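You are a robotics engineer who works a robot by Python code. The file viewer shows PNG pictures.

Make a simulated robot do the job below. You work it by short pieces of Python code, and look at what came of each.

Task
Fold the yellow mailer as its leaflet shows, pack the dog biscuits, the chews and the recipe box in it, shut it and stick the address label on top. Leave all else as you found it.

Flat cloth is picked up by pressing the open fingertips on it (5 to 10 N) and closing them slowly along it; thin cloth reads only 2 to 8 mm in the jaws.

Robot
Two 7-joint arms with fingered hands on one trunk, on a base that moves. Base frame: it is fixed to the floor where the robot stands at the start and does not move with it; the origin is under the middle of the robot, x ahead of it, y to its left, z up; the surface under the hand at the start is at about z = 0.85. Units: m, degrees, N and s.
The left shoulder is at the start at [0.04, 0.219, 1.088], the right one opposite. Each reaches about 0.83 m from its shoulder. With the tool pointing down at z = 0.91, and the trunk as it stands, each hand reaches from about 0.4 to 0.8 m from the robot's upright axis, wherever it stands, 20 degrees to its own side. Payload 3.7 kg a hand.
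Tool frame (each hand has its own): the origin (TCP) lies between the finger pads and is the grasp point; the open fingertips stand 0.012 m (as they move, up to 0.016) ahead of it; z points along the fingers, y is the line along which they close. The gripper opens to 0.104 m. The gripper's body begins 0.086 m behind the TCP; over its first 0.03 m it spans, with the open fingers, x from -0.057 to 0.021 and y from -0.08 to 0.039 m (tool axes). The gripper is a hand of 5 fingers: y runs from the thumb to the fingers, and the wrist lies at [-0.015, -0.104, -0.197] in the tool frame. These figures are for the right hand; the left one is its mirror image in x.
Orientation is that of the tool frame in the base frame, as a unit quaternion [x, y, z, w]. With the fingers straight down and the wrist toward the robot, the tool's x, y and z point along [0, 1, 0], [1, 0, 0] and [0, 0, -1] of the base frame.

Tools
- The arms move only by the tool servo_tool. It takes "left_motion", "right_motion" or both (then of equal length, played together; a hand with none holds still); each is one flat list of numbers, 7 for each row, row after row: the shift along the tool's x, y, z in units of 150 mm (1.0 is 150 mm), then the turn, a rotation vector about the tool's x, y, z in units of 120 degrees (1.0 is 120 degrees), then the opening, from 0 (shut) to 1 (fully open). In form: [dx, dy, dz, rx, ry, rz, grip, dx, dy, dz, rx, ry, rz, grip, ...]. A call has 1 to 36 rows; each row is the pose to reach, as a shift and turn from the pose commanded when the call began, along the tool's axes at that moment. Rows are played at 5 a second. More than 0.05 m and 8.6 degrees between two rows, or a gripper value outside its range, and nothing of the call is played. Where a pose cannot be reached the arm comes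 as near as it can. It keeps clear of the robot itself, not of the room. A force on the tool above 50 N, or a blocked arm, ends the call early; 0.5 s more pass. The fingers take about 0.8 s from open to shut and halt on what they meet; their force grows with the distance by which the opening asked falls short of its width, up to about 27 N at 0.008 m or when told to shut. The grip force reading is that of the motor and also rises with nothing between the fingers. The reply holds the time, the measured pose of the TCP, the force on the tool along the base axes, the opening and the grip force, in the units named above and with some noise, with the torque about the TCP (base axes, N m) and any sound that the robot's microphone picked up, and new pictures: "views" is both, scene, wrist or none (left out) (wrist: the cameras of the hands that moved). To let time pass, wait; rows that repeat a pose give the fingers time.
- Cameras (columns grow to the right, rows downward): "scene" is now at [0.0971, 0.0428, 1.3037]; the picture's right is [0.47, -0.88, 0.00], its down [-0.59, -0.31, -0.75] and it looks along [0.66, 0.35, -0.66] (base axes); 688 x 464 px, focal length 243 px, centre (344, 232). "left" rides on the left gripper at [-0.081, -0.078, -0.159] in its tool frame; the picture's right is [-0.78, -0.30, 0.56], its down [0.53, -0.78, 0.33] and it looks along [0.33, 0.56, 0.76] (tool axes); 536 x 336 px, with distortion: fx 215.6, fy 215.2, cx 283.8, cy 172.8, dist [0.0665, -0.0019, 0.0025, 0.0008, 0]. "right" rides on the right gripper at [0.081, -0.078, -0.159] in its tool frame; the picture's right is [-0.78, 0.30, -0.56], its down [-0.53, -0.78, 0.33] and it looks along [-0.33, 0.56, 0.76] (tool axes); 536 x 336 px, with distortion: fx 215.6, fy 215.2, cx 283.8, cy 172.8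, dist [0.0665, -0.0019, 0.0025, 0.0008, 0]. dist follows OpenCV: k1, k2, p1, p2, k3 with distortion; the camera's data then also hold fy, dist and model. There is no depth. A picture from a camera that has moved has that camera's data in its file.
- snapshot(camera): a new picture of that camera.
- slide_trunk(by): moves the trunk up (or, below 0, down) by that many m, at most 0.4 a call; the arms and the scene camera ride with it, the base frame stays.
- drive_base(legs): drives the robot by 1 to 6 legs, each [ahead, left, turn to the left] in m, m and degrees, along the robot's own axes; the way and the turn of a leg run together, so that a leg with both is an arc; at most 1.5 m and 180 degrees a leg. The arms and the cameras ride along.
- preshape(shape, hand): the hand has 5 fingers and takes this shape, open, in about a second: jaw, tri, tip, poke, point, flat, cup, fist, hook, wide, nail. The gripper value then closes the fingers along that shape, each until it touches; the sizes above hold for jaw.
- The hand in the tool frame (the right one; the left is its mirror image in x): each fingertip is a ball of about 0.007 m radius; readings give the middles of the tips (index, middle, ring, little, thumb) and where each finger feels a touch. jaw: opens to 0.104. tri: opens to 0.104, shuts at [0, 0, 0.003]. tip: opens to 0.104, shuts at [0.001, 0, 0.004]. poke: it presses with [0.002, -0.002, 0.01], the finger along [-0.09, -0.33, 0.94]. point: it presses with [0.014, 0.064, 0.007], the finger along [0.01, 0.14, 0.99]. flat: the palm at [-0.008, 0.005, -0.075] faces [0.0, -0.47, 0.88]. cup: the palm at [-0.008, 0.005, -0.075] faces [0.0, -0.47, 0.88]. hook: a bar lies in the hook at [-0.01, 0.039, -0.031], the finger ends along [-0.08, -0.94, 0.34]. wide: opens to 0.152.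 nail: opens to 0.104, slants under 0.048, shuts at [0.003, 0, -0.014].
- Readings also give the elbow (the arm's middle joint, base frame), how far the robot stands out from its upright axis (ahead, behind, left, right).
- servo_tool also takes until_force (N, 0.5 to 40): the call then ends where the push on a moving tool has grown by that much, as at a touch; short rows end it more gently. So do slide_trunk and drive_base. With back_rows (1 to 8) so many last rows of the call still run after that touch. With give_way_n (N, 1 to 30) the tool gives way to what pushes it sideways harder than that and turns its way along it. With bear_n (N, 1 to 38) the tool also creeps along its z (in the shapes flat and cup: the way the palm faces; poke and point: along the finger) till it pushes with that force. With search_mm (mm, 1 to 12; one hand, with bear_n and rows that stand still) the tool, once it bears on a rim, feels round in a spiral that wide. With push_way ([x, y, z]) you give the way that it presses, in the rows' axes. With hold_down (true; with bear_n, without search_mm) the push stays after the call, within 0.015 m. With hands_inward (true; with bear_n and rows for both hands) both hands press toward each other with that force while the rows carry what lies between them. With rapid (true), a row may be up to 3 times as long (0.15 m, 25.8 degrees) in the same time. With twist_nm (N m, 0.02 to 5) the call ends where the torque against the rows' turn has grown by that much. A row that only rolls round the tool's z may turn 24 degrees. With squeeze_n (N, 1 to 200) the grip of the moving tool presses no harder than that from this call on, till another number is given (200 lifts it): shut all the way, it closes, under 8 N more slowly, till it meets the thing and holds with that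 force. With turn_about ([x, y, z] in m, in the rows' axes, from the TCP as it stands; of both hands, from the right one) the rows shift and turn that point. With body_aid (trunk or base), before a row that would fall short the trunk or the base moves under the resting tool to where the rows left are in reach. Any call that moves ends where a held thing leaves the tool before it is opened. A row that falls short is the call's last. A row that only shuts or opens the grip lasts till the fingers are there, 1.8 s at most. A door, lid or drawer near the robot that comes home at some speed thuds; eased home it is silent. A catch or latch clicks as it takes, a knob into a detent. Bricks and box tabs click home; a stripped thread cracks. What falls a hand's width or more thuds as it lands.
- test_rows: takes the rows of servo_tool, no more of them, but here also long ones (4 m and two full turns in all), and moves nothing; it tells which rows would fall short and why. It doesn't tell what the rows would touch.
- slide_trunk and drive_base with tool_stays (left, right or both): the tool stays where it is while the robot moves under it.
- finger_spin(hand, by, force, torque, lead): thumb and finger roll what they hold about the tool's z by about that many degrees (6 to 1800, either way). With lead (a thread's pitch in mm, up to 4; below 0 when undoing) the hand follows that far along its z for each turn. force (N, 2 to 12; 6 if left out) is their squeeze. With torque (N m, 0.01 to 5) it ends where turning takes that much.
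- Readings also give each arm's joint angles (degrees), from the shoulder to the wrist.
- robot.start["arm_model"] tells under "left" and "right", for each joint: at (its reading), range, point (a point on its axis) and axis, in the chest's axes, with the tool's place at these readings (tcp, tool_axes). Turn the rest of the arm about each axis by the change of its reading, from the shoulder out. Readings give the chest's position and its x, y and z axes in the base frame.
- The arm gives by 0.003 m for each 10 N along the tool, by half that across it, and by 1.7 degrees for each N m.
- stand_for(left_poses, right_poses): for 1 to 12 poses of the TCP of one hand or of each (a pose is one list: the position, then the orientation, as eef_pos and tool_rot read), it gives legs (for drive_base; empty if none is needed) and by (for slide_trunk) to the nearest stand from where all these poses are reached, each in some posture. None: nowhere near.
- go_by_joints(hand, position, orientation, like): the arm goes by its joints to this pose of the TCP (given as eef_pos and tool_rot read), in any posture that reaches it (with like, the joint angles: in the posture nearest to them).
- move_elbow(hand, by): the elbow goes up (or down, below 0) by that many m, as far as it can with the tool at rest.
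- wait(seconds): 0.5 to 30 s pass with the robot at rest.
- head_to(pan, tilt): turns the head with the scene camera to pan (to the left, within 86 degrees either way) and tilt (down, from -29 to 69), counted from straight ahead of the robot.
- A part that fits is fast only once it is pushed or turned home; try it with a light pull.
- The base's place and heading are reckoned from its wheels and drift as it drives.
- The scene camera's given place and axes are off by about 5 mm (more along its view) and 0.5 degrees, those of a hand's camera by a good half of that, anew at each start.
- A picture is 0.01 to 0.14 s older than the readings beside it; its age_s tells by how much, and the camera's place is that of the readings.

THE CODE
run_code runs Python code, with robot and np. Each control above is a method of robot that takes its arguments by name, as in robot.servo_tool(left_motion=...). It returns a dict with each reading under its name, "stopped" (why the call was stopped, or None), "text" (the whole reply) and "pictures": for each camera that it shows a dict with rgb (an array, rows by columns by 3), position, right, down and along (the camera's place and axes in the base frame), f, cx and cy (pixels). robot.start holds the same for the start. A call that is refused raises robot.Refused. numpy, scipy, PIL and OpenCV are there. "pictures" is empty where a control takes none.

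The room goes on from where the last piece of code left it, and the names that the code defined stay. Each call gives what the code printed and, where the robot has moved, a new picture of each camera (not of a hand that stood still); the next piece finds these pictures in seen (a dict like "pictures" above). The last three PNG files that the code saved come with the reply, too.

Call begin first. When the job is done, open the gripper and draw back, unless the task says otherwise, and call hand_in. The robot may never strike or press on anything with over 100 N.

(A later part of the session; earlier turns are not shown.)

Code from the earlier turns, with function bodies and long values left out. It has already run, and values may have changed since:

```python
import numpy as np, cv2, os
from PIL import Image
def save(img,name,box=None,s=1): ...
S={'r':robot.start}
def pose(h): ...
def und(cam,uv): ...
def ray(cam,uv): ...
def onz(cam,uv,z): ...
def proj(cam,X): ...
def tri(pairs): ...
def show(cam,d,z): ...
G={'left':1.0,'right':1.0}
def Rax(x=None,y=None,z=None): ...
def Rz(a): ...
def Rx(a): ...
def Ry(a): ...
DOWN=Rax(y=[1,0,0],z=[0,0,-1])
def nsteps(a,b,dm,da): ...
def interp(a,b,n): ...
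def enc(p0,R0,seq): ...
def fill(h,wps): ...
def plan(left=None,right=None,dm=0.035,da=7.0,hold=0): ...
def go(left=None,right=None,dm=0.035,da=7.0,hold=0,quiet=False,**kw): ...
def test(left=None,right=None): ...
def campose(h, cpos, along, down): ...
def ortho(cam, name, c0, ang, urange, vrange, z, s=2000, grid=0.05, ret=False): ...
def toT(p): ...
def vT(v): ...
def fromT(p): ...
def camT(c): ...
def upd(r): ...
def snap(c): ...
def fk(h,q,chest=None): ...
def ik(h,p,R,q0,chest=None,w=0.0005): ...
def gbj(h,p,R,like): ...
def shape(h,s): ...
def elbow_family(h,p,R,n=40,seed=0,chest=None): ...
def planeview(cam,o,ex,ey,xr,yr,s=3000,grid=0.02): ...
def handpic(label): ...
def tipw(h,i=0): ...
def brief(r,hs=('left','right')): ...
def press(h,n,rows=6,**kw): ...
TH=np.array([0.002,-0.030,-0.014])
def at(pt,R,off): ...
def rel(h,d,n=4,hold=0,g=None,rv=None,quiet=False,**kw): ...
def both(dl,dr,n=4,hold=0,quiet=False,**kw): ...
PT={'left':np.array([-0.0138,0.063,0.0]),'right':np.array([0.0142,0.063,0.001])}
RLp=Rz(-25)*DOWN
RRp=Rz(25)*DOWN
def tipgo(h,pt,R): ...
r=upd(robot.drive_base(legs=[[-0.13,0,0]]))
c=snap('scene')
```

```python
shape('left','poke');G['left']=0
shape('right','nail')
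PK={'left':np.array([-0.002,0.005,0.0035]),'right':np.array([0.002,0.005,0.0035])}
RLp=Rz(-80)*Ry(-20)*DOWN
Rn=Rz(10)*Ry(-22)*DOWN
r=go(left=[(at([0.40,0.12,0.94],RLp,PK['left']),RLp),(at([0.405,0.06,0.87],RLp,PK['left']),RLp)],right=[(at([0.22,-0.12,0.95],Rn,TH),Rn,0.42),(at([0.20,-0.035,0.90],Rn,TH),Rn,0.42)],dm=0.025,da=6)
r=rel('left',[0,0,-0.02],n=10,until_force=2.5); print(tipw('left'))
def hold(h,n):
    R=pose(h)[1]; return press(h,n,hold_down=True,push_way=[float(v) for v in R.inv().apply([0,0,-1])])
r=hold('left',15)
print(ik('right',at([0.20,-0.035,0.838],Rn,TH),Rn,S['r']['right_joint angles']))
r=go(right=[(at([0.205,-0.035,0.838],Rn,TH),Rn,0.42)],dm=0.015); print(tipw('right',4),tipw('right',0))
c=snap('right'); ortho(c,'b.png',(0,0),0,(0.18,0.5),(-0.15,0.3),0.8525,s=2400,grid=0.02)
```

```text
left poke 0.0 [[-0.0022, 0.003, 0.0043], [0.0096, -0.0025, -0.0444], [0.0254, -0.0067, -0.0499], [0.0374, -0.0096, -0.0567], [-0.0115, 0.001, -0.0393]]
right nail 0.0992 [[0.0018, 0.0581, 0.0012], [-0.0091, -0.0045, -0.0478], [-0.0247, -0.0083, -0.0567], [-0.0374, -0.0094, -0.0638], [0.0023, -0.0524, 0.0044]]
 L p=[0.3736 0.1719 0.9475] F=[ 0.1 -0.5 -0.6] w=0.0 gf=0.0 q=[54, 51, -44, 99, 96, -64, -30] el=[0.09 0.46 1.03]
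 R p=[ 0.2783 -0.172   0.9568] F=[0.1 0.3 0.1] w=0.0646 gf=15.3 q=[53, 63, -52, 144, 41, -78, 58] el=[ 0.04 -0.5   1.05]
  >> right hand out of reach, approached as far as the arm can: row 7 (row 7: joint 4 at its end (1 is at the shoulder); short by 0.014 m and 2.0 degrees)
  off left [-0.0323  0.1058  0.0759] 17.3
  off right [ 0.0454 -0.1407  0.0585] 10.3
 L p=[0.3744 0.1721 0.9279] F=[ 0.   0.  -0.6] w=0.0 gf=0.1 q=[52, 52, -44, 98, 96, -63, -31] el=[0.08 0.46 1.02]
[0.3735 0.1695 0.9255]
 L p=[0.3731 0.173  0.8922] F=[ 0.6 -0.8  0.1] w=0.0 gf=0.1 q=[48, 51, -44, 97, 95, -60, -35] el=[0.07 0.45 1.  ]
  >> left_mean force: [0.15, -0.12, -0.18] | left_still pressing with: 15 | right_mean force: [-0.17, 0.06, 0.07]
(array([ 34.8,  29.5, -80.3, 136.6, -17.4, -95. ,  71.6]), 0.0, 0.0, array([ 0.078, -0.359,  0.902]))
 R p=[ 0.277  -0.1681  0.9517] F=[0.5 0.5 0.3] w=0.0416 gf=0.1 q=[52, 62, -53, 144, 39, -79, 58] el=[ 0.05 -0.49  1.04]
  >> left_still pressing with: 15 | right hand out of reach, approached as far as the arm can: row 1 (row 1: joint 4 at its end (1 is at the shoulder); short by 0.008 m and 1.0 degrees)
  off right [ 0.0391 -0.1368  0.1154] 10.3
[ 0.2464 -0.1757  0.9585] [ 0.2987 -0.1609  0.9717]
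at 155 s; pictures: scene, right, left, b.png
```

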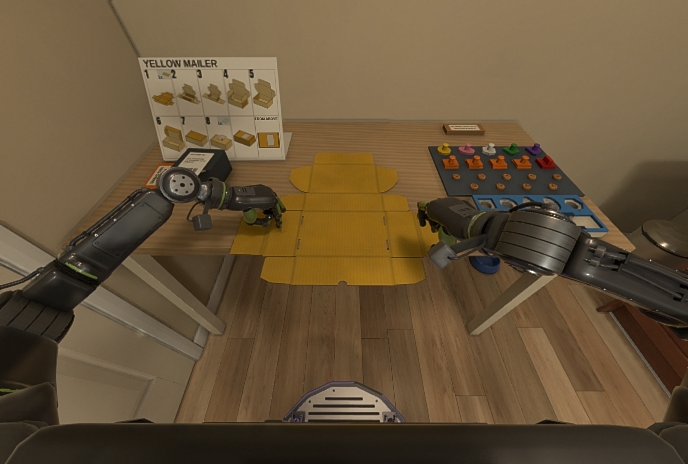

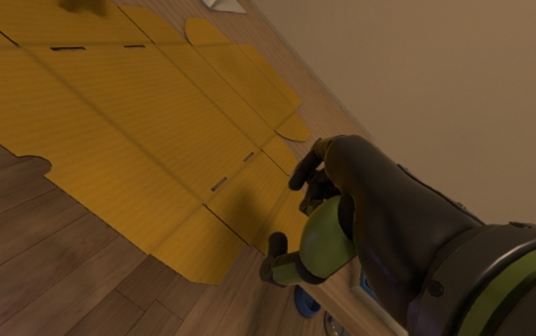

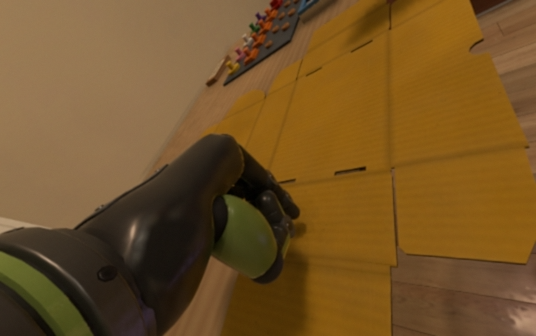

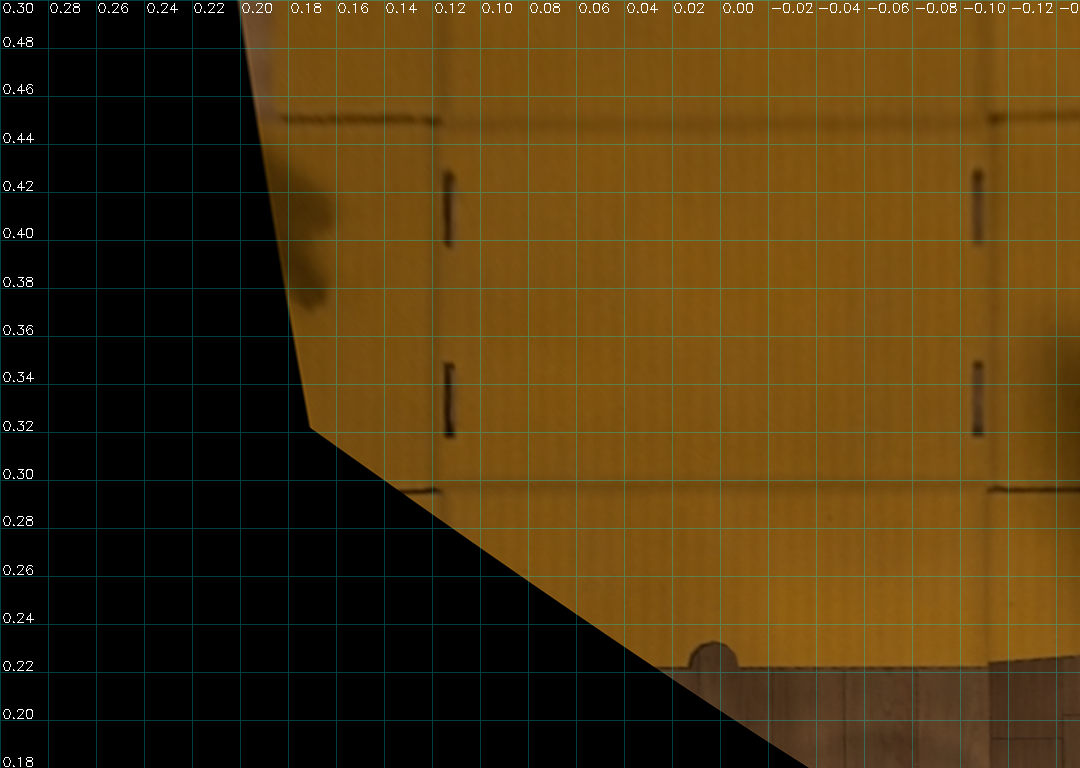

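```python
class Abort(Exception): pass
_go=go
def go(*a,ok=False,**k):
    r=_go(*a,**k)
    bad=('out of reach' in r['text']) or ('leant' in r['text']) or (r['stopped'] and 'until_force' not in k)
    if bad and not ok: 
        if k.get('quiet'): brief(r)
        raise Abort('move did not complete')
    return r
r=rel('left',[0,0,0.06],n=3)
r=upd(robot.drive_base(legs=[[-0.07,0,0]])); print(toT(r['robot x, y, heading'][:2]+[0]),r['robot x, y, heading'])
test(left=[(at([0.40,0.12,0.94],RLp,PK['left']),RLp),(at([0.405,0.06,0.87],RLp,PK['left']),RLp)],right=[(at([0.20,-0.10,0.93],Rn,TH),Rn,0.42),(at([0.20,-0.035,0.90],Rn,TH),Rn,0.42)])
r=go(left=[(at([0.40,0.12,0.94],RLp,PK['left']),RLp),(at([0.405,0.06,0.87],RLp,PK['left']),RLp)],right=[(at([0.20,-0.10,0.93],Rn,TH),Rn,0.42),(at([0.20,-0.035,0.90],Rn,TH),Rn,0.42)],dm=0.025,da=6)
r=rel('left',[0,0,-0.02],n=10,until_force=2.5); print(tipw('left'))
assert r['stopped']
r=hold('left',15)
r=go(right=[(at([0.203,-0.035,0.838],Rn,TH),Rn,0.42)],dm=0.015); print(tipw('right',4),tipw('right',0))
c=snap('right'); ortho(c,'b.png',(0,0),0,(0.18,0.5),(-0.15,0.3),0.8525,s=2400,grid=0.02)
```

```text
L p=[0.3741 0.1729 0.9382] F=[ 0.1 -0.1 -0.5] w=0.0 gf=0.0 q=[52, 51, -43, 99, 96, -64, -30] el=[0.08 0.46 1.02]
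[-0.2032  0.0048  0.    ] [-0.0751, -0.1426, 10.7]
every row is in reach
left fingertips at the last pose, as now bent (base frame): [[0.511, 0.028, 0.869], [0.514, 0.051, 0.915], [0.526, 0.063, 0.921], [0.536, 0.07, 0.927], [0.5, 0.044, 0.909]]
right fingertips at the last pose, as now bent (base frame): [[0.382, -0.089, 0.921], [0.345, -0.114, 0.939], [0.345, -0.131, 0.945], [0.346, -0.142, 0.951], [0.33, -0.108, 0.899]]
 L p=[0.4059 0.0657 0.8697] F=[ 0.2 -0.5  0.2] w=0.0 gf=0.0 q=[61, 20, -45, 54, 99, -70, -67] el=[0.11 0.32 1.  ]
 R p=[ 0.2349 -0.0318  0.8972] F=[-0.3 -0.7  0. ] w=0.0439 gf=0.1 q=[48, 28, -70, 132, 1, -94, 68] el=[ 0.06 -0.35  0.95]
 L p=[0.4065 0.066  0.8628] F=[ 0.5 -0.8  1.1] w=0.0 gf=0.0 q=[60, 19, -45, 52, 98, -70, -68] el=[0.11 0.31 1.  ]
  >> left_touch: [[-0.0045, 0.0033, 0.01], -, -, -, -]
  STOP stopped in row 7 (left hand): the force on the tool changed by as much as was asked; the commanded pose now lies on the row's line, as far along as th
[0.4057 0.0615 0.8606]
 L p=[0.4064 0.0642 0.8615] F=[-2.7  0.9 15. ] w=0.0 gf=0.1 q=[60, 19, -45, 51, 99, -70, -69] el=[0.11 0.31 1.  ]
  >> left_mean force: [-1.58, 0.38, 12.5] | left_still pressing with: 15 | left_touch: [[-0.0047, 0.0039, 0.0103], -, -, -, -] | right_mean force: [-0.06, 0.0, -0.12]
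 R p=[ 0.2374 -0.0309  0.8366] F=[0.6 0.4 0.6] w=0.0439 gf=0.0 q=[42, 30, -75, 126, -7, -84, 71] el=[ 0.03 -0.36  0.93]
  >> left_still pressing with: 15 | left_touch: [[-0.0049, 0.0043, 0.0104], -, -, -, -] | right_touch: [[0.0054, 0.0251, -0.0074], -, -, -, -]
[ 0.2035 -0.0359  0.8389] [ 0.2587 -0.0264  0.8611]
at 166 s; pictures: scene, right, left, b.png
```

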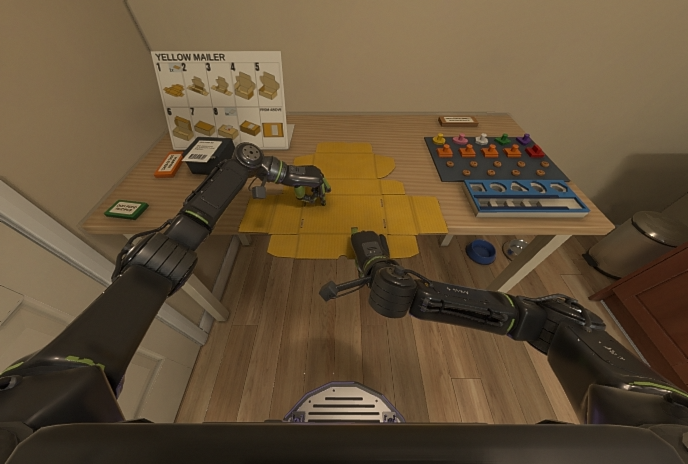

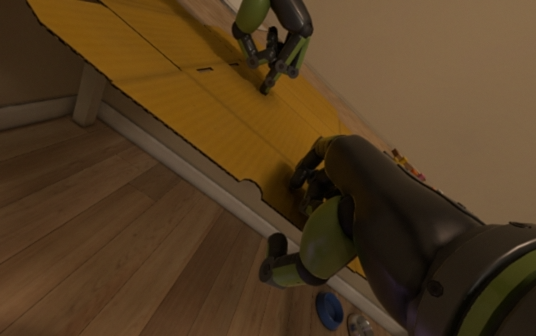

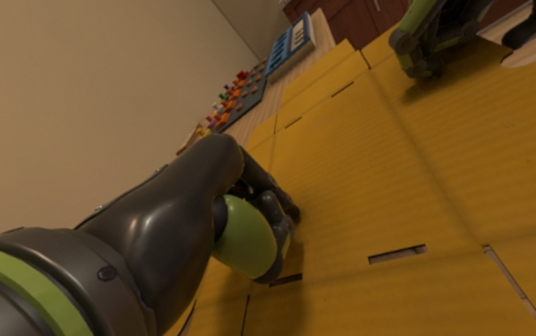

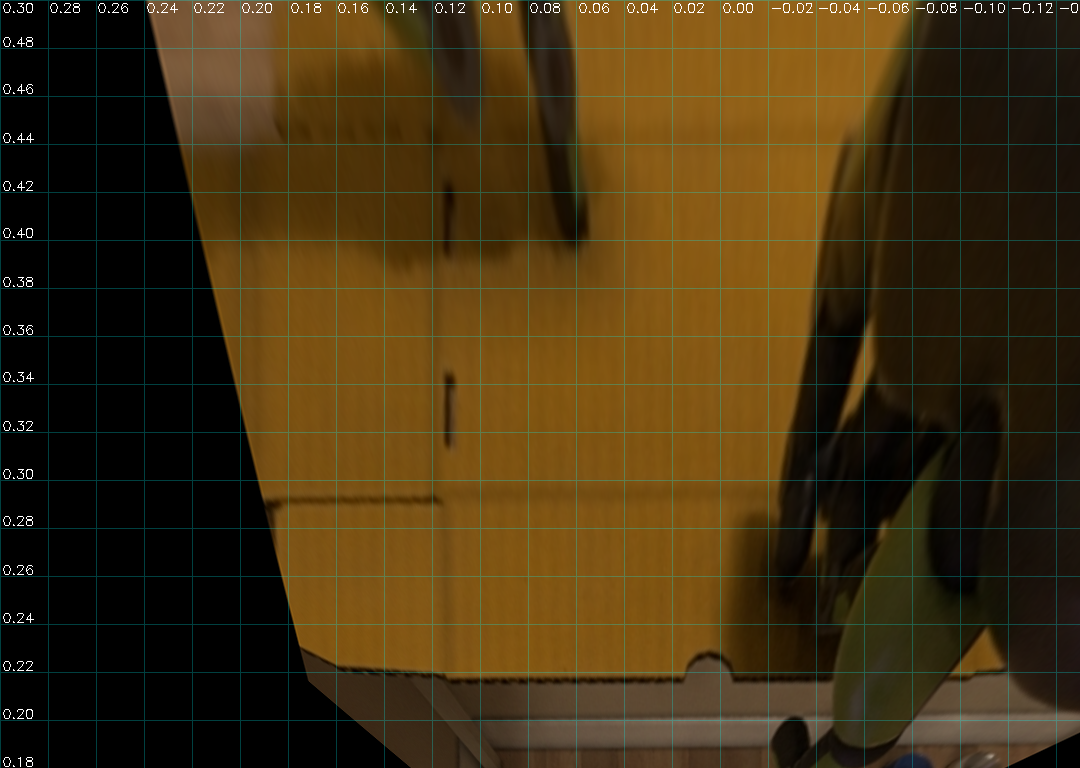

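```python
def arcF(th,hx=0.295,hz=0.8515,r=0.063,o=0.0085,y=-0.035):
    t=np.radians(th); return np.array([hx-r*np.cos(t)-o*np.sin(t),y,hz+r*np.sin(t)-o*np.cos(t)])
def mf(r,h):
    v=r.get(h+'_mean force'); return None if v is None else vT(v).round(2)
r=go(right=[(at([0.205,-0.035,0.841],Rn,TH),Rn),(at([0.232,-0.035,0.841],Rn,TH),Rn)],dm=0.006,hold=3); print(mf(r,'right'))
prev=0
for th in (10,20,35,50,70,90):
    r=go(right=[(at(arcF(a),Rn,TH),Rn) for a in np.linspace(prev,th,5)[1:]],dm=0.006,hold=4,quiet=True); prev=th
    print(th,mf(r,'right'),mf(r,'left'),tipw('right',4),r.get('right_touch'))
    if np.linalg.norm(mf(r,'right'))>10: break
```

```text
R p=[ 0.2649 -0.0328  0.8389] F=[-0.7  0.8 -1.4] w=0.0439 gf=0.2 q=[44, 30, -72, 122, -3, -81, 69] el=[ 0.04 -0.36  0.93]
  >> left_mean force: [-2.69, 0.94, 15.59] | left_still pressing with: 15 | left_touch: [[-0.005, 0.0044, 0.0108], -, -, -, -] | right_mean force: [0.04, -0.15, -0.3]
[ 0.01 -0.15 -0.3 ]
10 [-0.21 -0.74 -2.75] [-2.07  0.99 15.62] [ 0.2313 -0.0355  0.8536] [None, None, None, None, [0.0004, -0.0278, -0.0202]]
20 [ 0.55 -0.69 -4.06] [-2.15  1.33 16.15] [ 0.231  -0.036   0.8652] [None, None, None, None, [0.0005, -0.0266, -0.0196]]
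35 [-2.62 -1.79 -4.02] [-0.15  3.34 16.55] [ 0.2374 -0.0361  0.8821] [None, None, None, None, [0.0011, -0.0255, -0.0189]]
50 [-4.33 -2.04 -3.42] [ 1.8   1.25 15.09] [ 0.2481 -0.0362  0.8943] [None, None, None, None, [0.0006, -0.0244, -0.0184]]
70 [-3.29 -1.83 -3.03] [ 2.06  1.65 14.32] [ 0.2633 -0.0357  0.9096] [None, None, None, None, [0.0012, -0.024, -0.0156]]
90 [-3.54 -0.84 -2.58] [ 4.32  0.9  12.12] [ 0.2849 -0.0345  0.9172] [None, None, None, None, [-0.0012, -0.0246, -0.0081]]
at 180 s; pictures: scene, right
```

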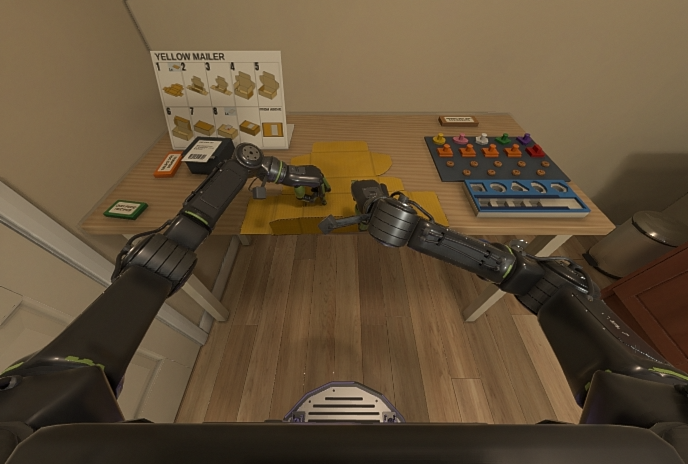

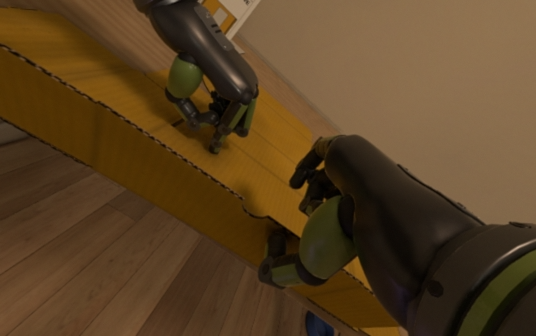

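```python
def look(box=(200,110,490,260),s=4.5,name='a.png',cam='scene',gamma=0.8):
    c=snap(cam); im=np.clip(255*(c['rgb']/255.)**gamma,0,255).astype(np.uint8); save(im,name,box,s); return c
c=look()
cl=look(None,2.4,'b.png','left')
ortho(c,'c.png',(0,0),0,(0.15,0.85),(-0.45,0.45),0.8525,s=1400,grid=0.05)
```

```text
at 180 s; pictures: a.png, b.png, c.png
```

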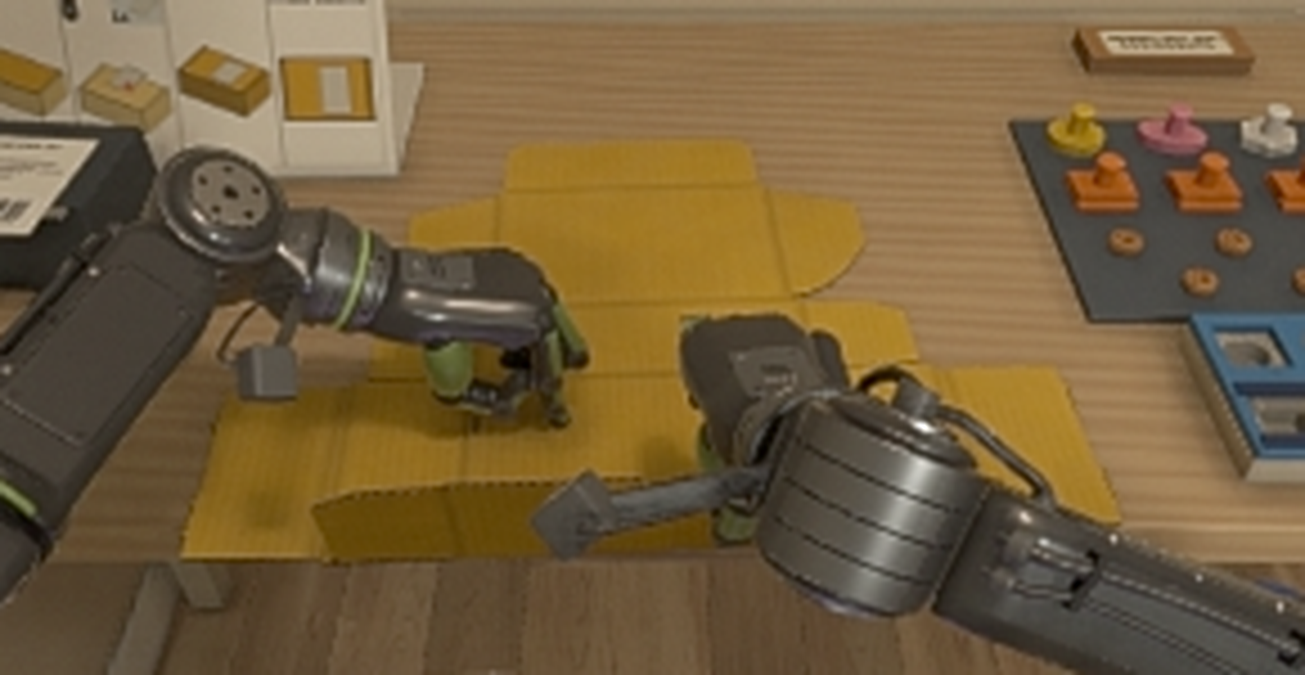

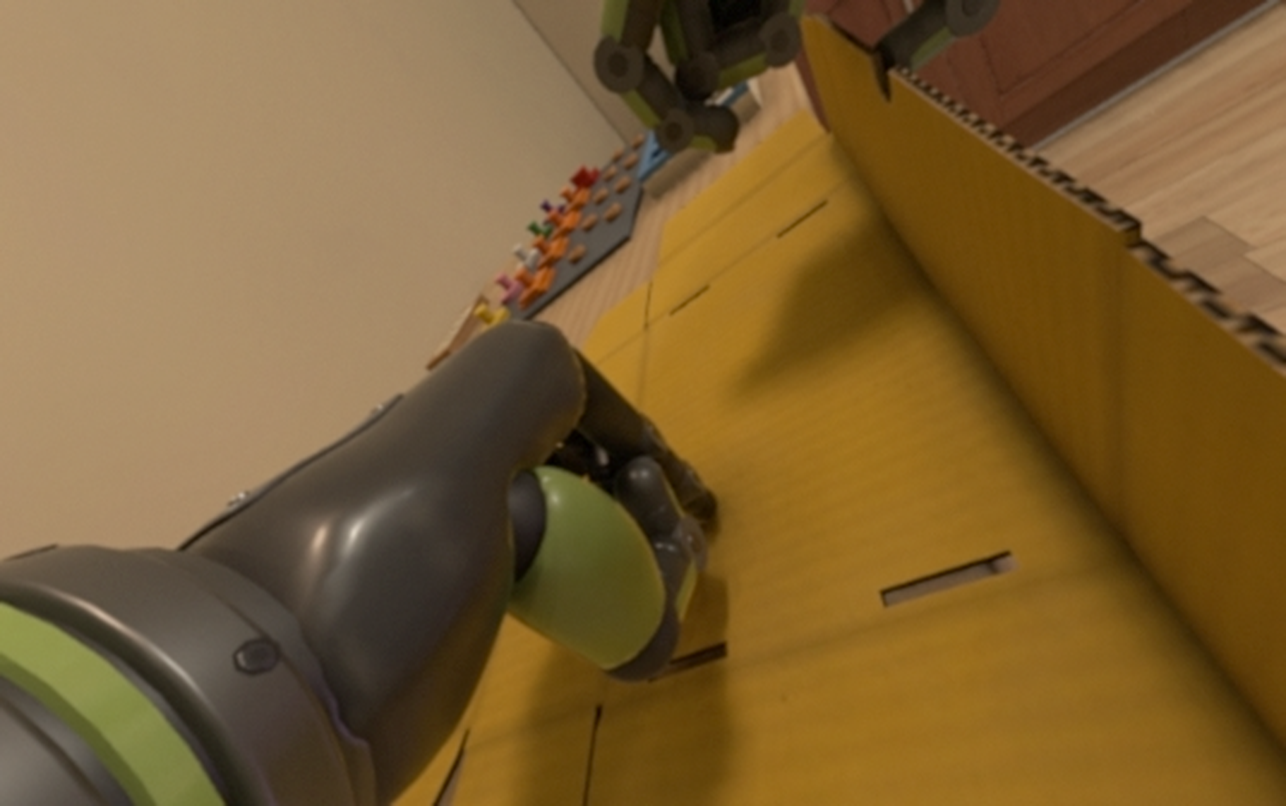

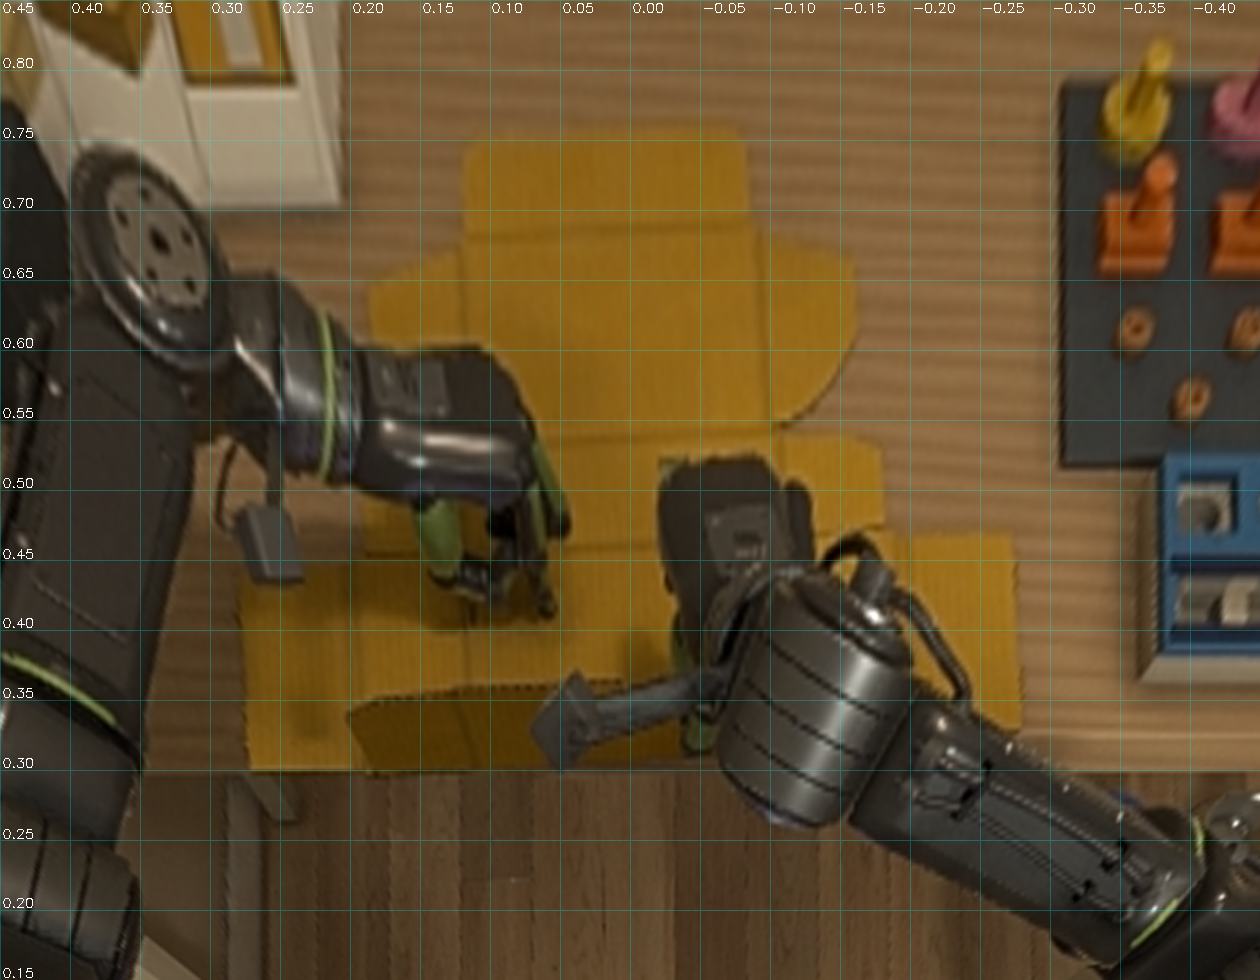

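```python
r=hold('left',24)
prev=82
for th in (95,110,122):
    r=go(right=[(at(arcF(a,hx=0.307),Rn,TH),Rn) for a in np.linspace(prev,th,4)[1:]],dm=0.006,hold=4,quiet=True); prev=th
    print(th,mf(r,'right'),mf(r,'left'),tipw('right',4),r.get('right_touch'))
    if np.linalg.norm(mf(r,'right'))>10: break
cl=look(None,2.4,'a.png','left')
for th in (112,102,92,82,72):
    r=go(right=[(at(arcF(a,hx=0.307),Rn,TH),Rn) for a in np.linspace(prev,th,3)[1:]],dm=0.006,hold=4,quiet=True); prev=th
    print(th,mf(r,'right'),mf(r,'left'),tipw('right',4),r.get('right_touch'))
    if r.get('right_touch') is None: break
cl=look(None,2.4,'b.png','left')
```

```text
L p=[0.409  0.0656 0.8602] F=[ 3.2  2.6 24.7] w=0.0 gf=0.0 q=[60, 19, -44, 51, 99, -69, -70] el=[0.11 0.31 0.99]
  >> left_mean force: [1.75, 2.28, 21.87] | left_still pressing with: 24 | left_touch: [[-0.0039, 0.0064, 0.011], -, -, -, -] | right_mean force: [-2.68, -1.31, -1.99] | right_touch: [-, -, -, -, [-0.0015, -0.0239, -0.0074]]
95 [-3.56  0.71  1.25] [ 2.99  2.49 23.98] [ 0.3021 -0.0344  0.9186] [None, None, None, None, [-0.0017, -0.0241, -0.0071]]
110 [-3.8   0.12  0.18] [ 3.18  2.53 24.08] [ 0.3214 -0.0358  0.9137] [None, None, None, None, [-0.0024, -0.0248, -0.0073]]
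122 [-3.55  0.62  0.82] [ 3.6   1.91 23.87] [ 0.3318 -0.0355  0.9116] [None, None, None, None, [-0.0021, -0.0237, -0.0063]]
112 [-2.02  0.14  2.07] [ 3.14  2.35 23.68] [ 0.3237 -0.0389  0.9119] [None, None, None, None, [-0.0016, -0.0246, -0.0074]]
102 [-0.94 -0.11  0.44] [ 2.98  1.98 24.05] [ 0.3108 -0.0343  0.9143] [None, None, None, None, [-0.0016, -0.0251, -0.007]]
92 [-1.05 -0.21  0.05] [ 2.63  2.63 24.  ] [ 0.3006 -0.037   0.9167] [None, None, None, None, [-0.0017, -0.0232, -0.0076]]
82 [-0.44  0.01 -0.37] [ 1.91  2.46 24.78] [ 0.288  -0.0351  0.9145] None
at 192 s; pictures: scene, right, a.png, b.png
```

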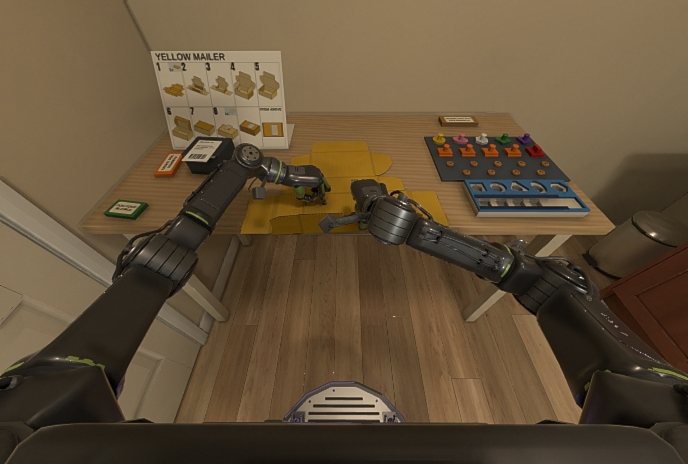

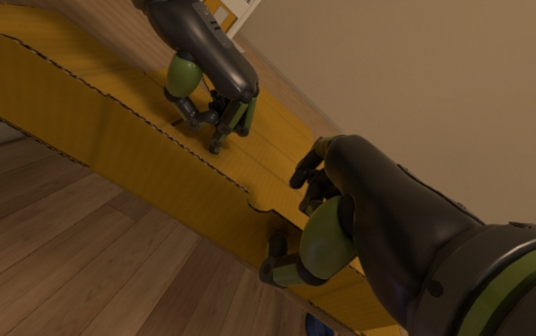

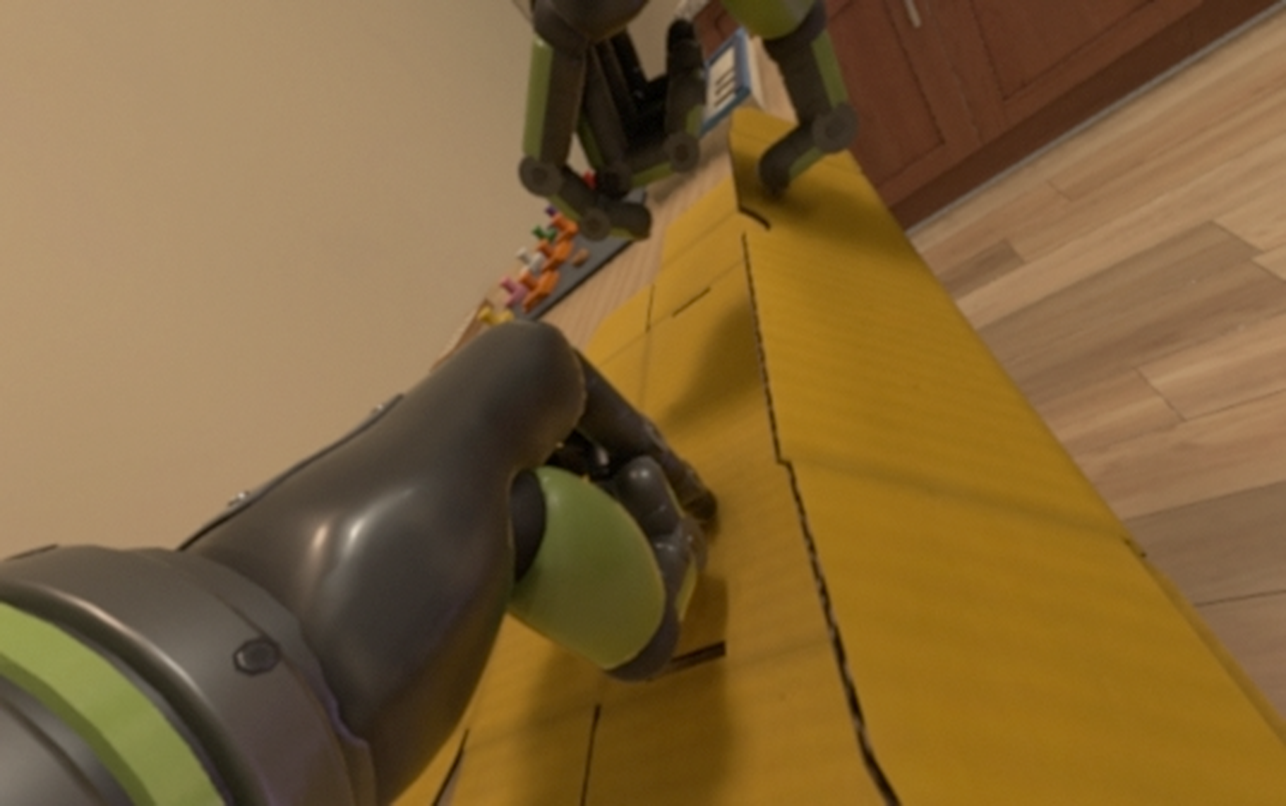

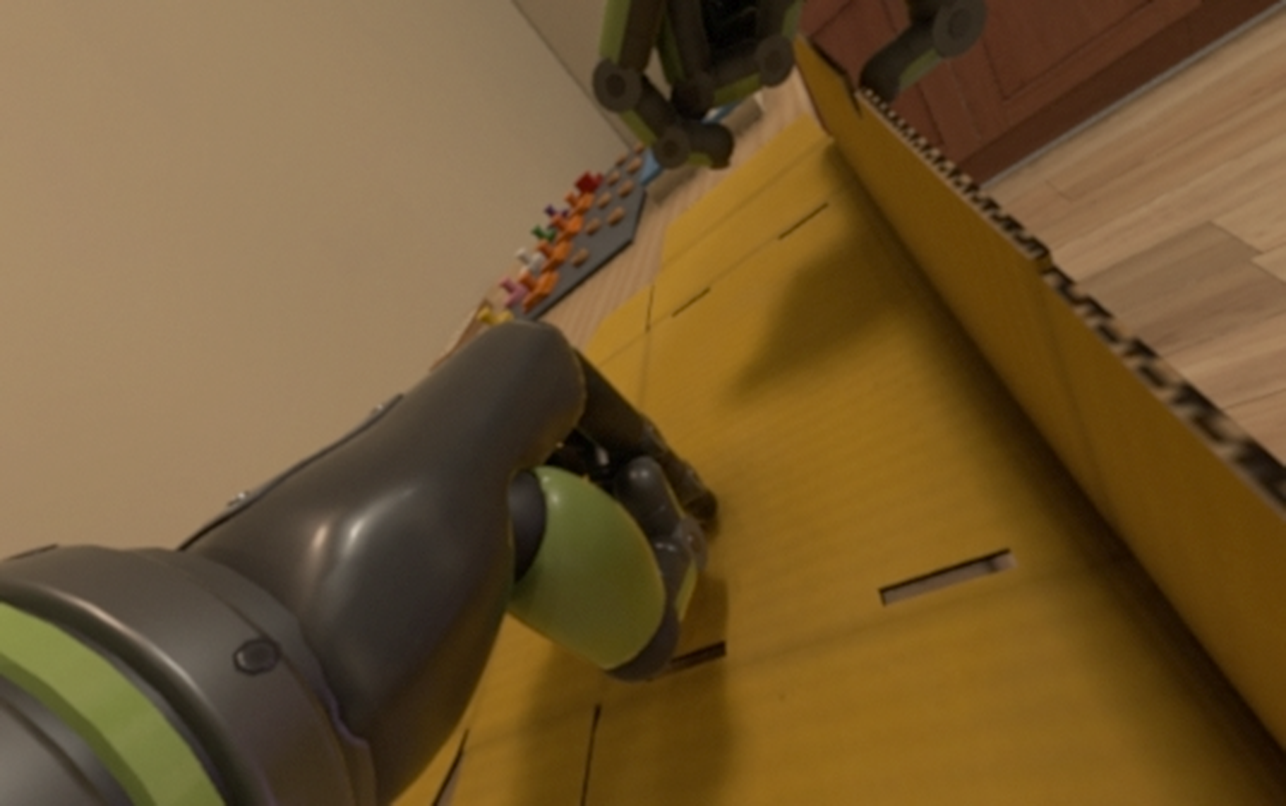

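```python
r=go(right=[(at([0.27,-0.04,0.96],Rn,TH),Rn),(at([0.27,-0.20,0.99],Rn,TH),Rn)],dm=0.025)
def TT(R=None,t=(0,0,0)):
    M=np.eye(4); M[:3,3]=t
    if R is not None: M[:3,:3]=R.as_matrix()
    return M
BX,BY,HW=0.076,0.118,0.076
def panels(B):
    # each panel: frame (x away from its hinge, z = inner face normal) and outline
    T0=TT(Rz(B['yaw'])*Ry(B.get('pitch',0))*Rx(B.get('roll',0)),[B['x'],B['y'],B.get('z',0.8515)]); o={}
    def ch(P,t,az,a): return P@TT(Rz(az)*Ry(-a),t)
    o['base']=(T0,[(-BX,-BY),(BX,-BY),(BX,BY),(-BX,BY)])
    F=ch(T0,(-BX,0,0),180,B['front']); o['front']=(F,[(0,-.114),(HW,-.114),(HW,-.011),(HW-.011,0),(HW,.011),(HW,.114),(0,.114)])
    K=ch(T0,(BX,0,0),0,B['back']); o['back']=(K,[(0,-.114),(.077,-.114),(.077,.114),(0,.114)])
    def ear(s): return [(0,-s*.002),(.071,-s*.002),(.071,-s*.060),(.045,-s*.072),(0,-s*.074)]
    o['eFR']=(ch(F,(0,.114,0),90,B['eFR']),ear(1)); o['eFL']=(ch(F,(0,-.114,0),-90,B['eFL']),ear(-1))
    o['eBL']=(ch(K,(0,.114,0),90,B['eBL']),ear(1)); o['eBR']=(ch(K,(0,-.114,0),-90,B['eBR']),ear(-1))
    L=ch(K,(.077,0,0),0,B['lid']); o['lid']=(L,[(0,-.107),(.148,-.107),(.148,.107),(0,.107)])
    o['tuck']=(ch(L,(.148,0,0),0,B['tuck']),[(0,-.101),(.06,-.101),(.072,-.088),(.072,.088),(.06,.101),(0,.101)])
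    def dust(s): return [(0,-s*.002),(.013,-s*.003),(.035,-s*.018),(.057,-s*.045),(.068,-s*.07),(.068,-s*.113),(.035,-s*.13),(0,-s*.141)]
    o['dL']=(ch(L,(0,.107,0),90,B['dL']),dust(1)); o['dR']=(ch(L,(0,-.107,0),-90,B['dR']),dust(-1))
    for n,s in (('L',1),('R',-1)):
        W=ch(T0,(0,s*BY,0),90*s,B['s'+n]); o['s'+n]=(W,[(0,-BX),(HW,-BX),(HW,BX),(0,BX)])
        U=ch(W,(HW,0,0),0,B['t'+n]); o['t'+n]=(U,[(0,-.074),(.0075,-.074),(.0075,.074),(0,.074)])
        o['i'+n]=(ch(U,(.0075,0,0),0,B['i'+n]),[(0,-.074),(.074,-.070),(.074,.070),(0,.074)])
    return o
def ppt(B,name,u,v,w=0): return (panels(B)[name][0]@[u,v,w,1])[:3]
def corners(T,poly): return (T@np.array([[u,v,0,1] for u,v in poly]).T).T[:,:3]
def overlay(c,B,name,box=None,s=2.4,gamma=0.8,only=None,extra=None):
    im=np.clip(255*(c['rgb']/255.)**gamma,0,255).astype(np.uint8)
    box=box or (0,0,im.shape[1],im.shape[0])
    im=np.array(Image.fromarray(im).crop(box).resize((int((box[2]-box[0])*s),int((box[3]-box[1])*s)),Image.LANCZOS))
    def px(X): return (proj(c,X)-box[:2])*s
    if B is not None:
      for k,(T,poly) in panels(B).items():
        if only and k not in only: continue
        X=corners(T,poly); X=np.concatenate([np.linspace(X[i],X[(i+1)%len(X)],6) for i in range(len(X))])
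        d=X-c['position']; ok=(d@c['along'])>0.45*np.linalg.norm(d,axis=1); uv=px(X)
        for i in range(len(X)-1):
            if ok[i] and ok[i+1]: cv2.line(im,tuple(int(v*8) for v in uv[i]),tuple(int(v*8) for v in uv[i+1]),(0,255,255),1,cv2.LINE_AA,3)
    if extra is not None:
        for u in px(extra): cv2.circle(im,tuple(int(v) for v in u),3,(255,0,0),-1)
    Image.fromarray(im).save(name)
HS={}
def _chain(pts,rad,tag,n=3):
    o=[]
    for i in range(len(pts)-1):
        for t in np.linspace(0,1,n+1)[1:]: o.append((np.array(pts[i])*(1-t)+np.array(pts[i+1])*t,rad[i]*(1-t)+rad[i+1]*t,f'{tag}{i}'))
    return o
MCP=[(13,33,-79),(-9,33,-78),(-28,28,-80),(-46,18,-85)]
def curl(d=0): return [[(-9,33+d,-32),(-9,5+d,-32),(-9,-5,-46)],[(-26,27+d,-36),(-25,1+d,-37),(-25,-7,-53)],[(-41,16+d,-46),(-38,-3+d,-46),(-37,-8,-59)]]
FD={'nail':([[(7,58,-42),(3,47,-20),(0,29,-14)]]+curl(),[(3,-41,-55),(2,-50,-23),(2,-30,-14)]),
 'poke':([[(6,24,-35),(4,15,-11),(2,5,4)]]+curl(2),[(8,-39,-52),(10,-15,-27),(10,2,-39)]),
 'point':([[(14,59,-42),(14,68,-17),(14,64,0)]]+curl(-5),[(17,-12,-56),(18,19,-32),(18,33,-27)]),
 'jaw':([[(9,51,-38),(7,58,-13),(6,59,3)],[(-10,63,-43),(-11,64,-15),(-11,59,4)],[(-28,57,-43),(-28,61,-17),(-28,60,0)],[(-45,44,-54),(-44,53,-35),(-43,57,-19)]],[(3,-40,-52),(1,-51,-18),(0,-59,2)]),
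 'jaw0':([[(9,20,-35),(8,11,-11),(6,7,4)],[(-10,33,-32),(-11,18,-8),(-11,7,4)],[(-28,29,-35),(-27,18,-12),(-27,8,0)],[(-45,22,-45),(-43,16,-26),(-42,10,-12)]],[(2,-25,-50),(1,-11,-18),(0,-8,3)]),
 'flat':([[(13,72,-53),(13,89,-34),(13,96,-23)],[(-9,70,-48),(-10,88,-26),(-10,98,-12)],[(-30,65,-52),(-32,83,-31),(-33,93,-19)],[(-50,45,-60),(-53,58,-42),(-55,68,-29)]],[(28,8,-70),(37,38,-56),(41,56,-48)]),
 'hook':([[(10,66,-44),(8,55,-22),(7,36,-15)],[(-9,68,-42),(-10,59,-18),(-10,41,-8)],[(-28,60,-45),(-28,51,-23),(-28,33,-15)],[(-47,46,-55),(-47,42,-36),(-47,26,-28)]],[(30,6,-70),(42,36,-53),(48,50,-44)])}
def spheres(h,sh,g=None):
    if sh=='jaw' and g is not None:
        f=np.array(FD['jaw'][0])*g+np.array(FD['jaw0'][0])*(1-g); t=np.array(FD['jaw'][1])*g+np.array(FD['jaw0'][1])*(1-g)
    else: f,t=FD[sh]
    o=[]
    for i,nm in enumerate(('idx','mid','rng','lit')): o+=_chain([MCP[i]]+list(f[i]),[10,8.5,7.5,7],nm)
    o+=_chain([(5,-25,-100)]+list(t),[16,12,9,7],'thb')
    for i in range(4): o+=_chain([(MCP[i][0]*0.6-6,-55,-122),MCP[i]],[19,11],'palm',6)
    o+=_chain([(-15,-50,-120),(-15,-75,-158),(-15,-104,-197)],[30,36,46],'wrist')
    o+=_chain([(10,-85,-170),(60,-82,-165),(84,-80,-165)],[12,12,22],'cam')
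    C=np.array([a for a,b,c in o])/1000; 
    if h=='left': C[:,0]*=-1
    return C,np.array([b for a,b,c in o])/1000,[c for a,b,c in o]
def pdist(T,poly,X):
    L=(X-T[:3,3])@T[:3,:3]; ct=np.array(poly,np.float32)*1000
    d2=np.array([max(0,-cv2.pointPolygonTest(ct,(float(a*1000),float(b*1000)),True)) for a,b in L[:,:2]])/1000
    return np.sqrt(d2**2+L[:,2]**2)
def clear(h,sh,p,R,B,g=None,lim=0.008,skip=(),other=None):
    C,rad,tag=spheres(h,sh,g); X=R.apply(C)+p; res={}
    def add(k,d):
        for i in np.where(d<lim)[0]:
            if (tag[i],k) in skip: continue
            key=tag[i]+'-'+k; res[key]=min(res.get(key,99),int(round(d[i]*1000)))
    for k,(T,poly) in panels(B).items(): add(k,pdist(T,poly,X)-rad-0.0015)
    dx=np.maximum(0,0.325-X[:,0]); dz=np.maximum(0,X[:,2]-0.85)+np.maximum(0,0.82-X[:,2]); add('table',np.hypot(dx,dz)-rad)
    for k,(lo,hi) in OBS.items(): add(k,np.linalg.norm(np.maximum(0,np.maximum(np.array(lo)-X,X-np.array(hi))),axis=1)-rad)
    if other:
        C2,r2,t2=spheres(other[0],other[1],other[4] if len(other)>4 else None); X2=other[3].apply(C2)+other[2]
        D=np.linalg.norm(X[:,None]-X2[None],axis=2)-rad[:,None]-r2[None]; add('OTHER',D.min(1)-0.01)
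    return res
OBS={'blue':((0.36,-0.72,0.85),(0.51,-0.355,0.89)),'mat':((0.515,-0.74,0.85),(0.795,-0.305,0.865)),'pegs':((0.65,-0.74,0.85),(0.795,-0.335,0.90)),'disp':((0.535,0.37,0.85),(0.67,0.49,0.925)),'leaf':((0.70,0.205,0.85),(0.9,0.65,1.12))}
B=dict(x=0.381,y=0.003,yaw=2.8,front=87,back=0,eFR=0,eFL=0,eBL=0,eBR=0,lid=0,tuck=0,dL=0,dR=0,sL=0,tL=0,iL=0,sR=0,tR=0,iR=0)
cs=snap('scene');cl=snap('left');cr=snap('right')
overlay(cs,B,'a.png',(200,110,490,260),4.5);overlay(cl,B,'b.png');overlay(cr,B,'c.png')
```

```text
R p=[ 0.3054 -0.1978  0.9876] F=[-0.1  0.4 -0.1] w=0.0441 gf=0.1 q=[53, 58, -48, 129, 35, -71, 53] el=[-0.01 -0.48  1.04]
  >> left_still pressing with: 24 | left_touch: [[-0.0036, 0.0063, 0.0094], -, -, -, -]
  off right [ 0.0025 -0.0016 -0.0007] 0.4
at 195 s; pictures: scene, right, a.png, b.png, c.png
```

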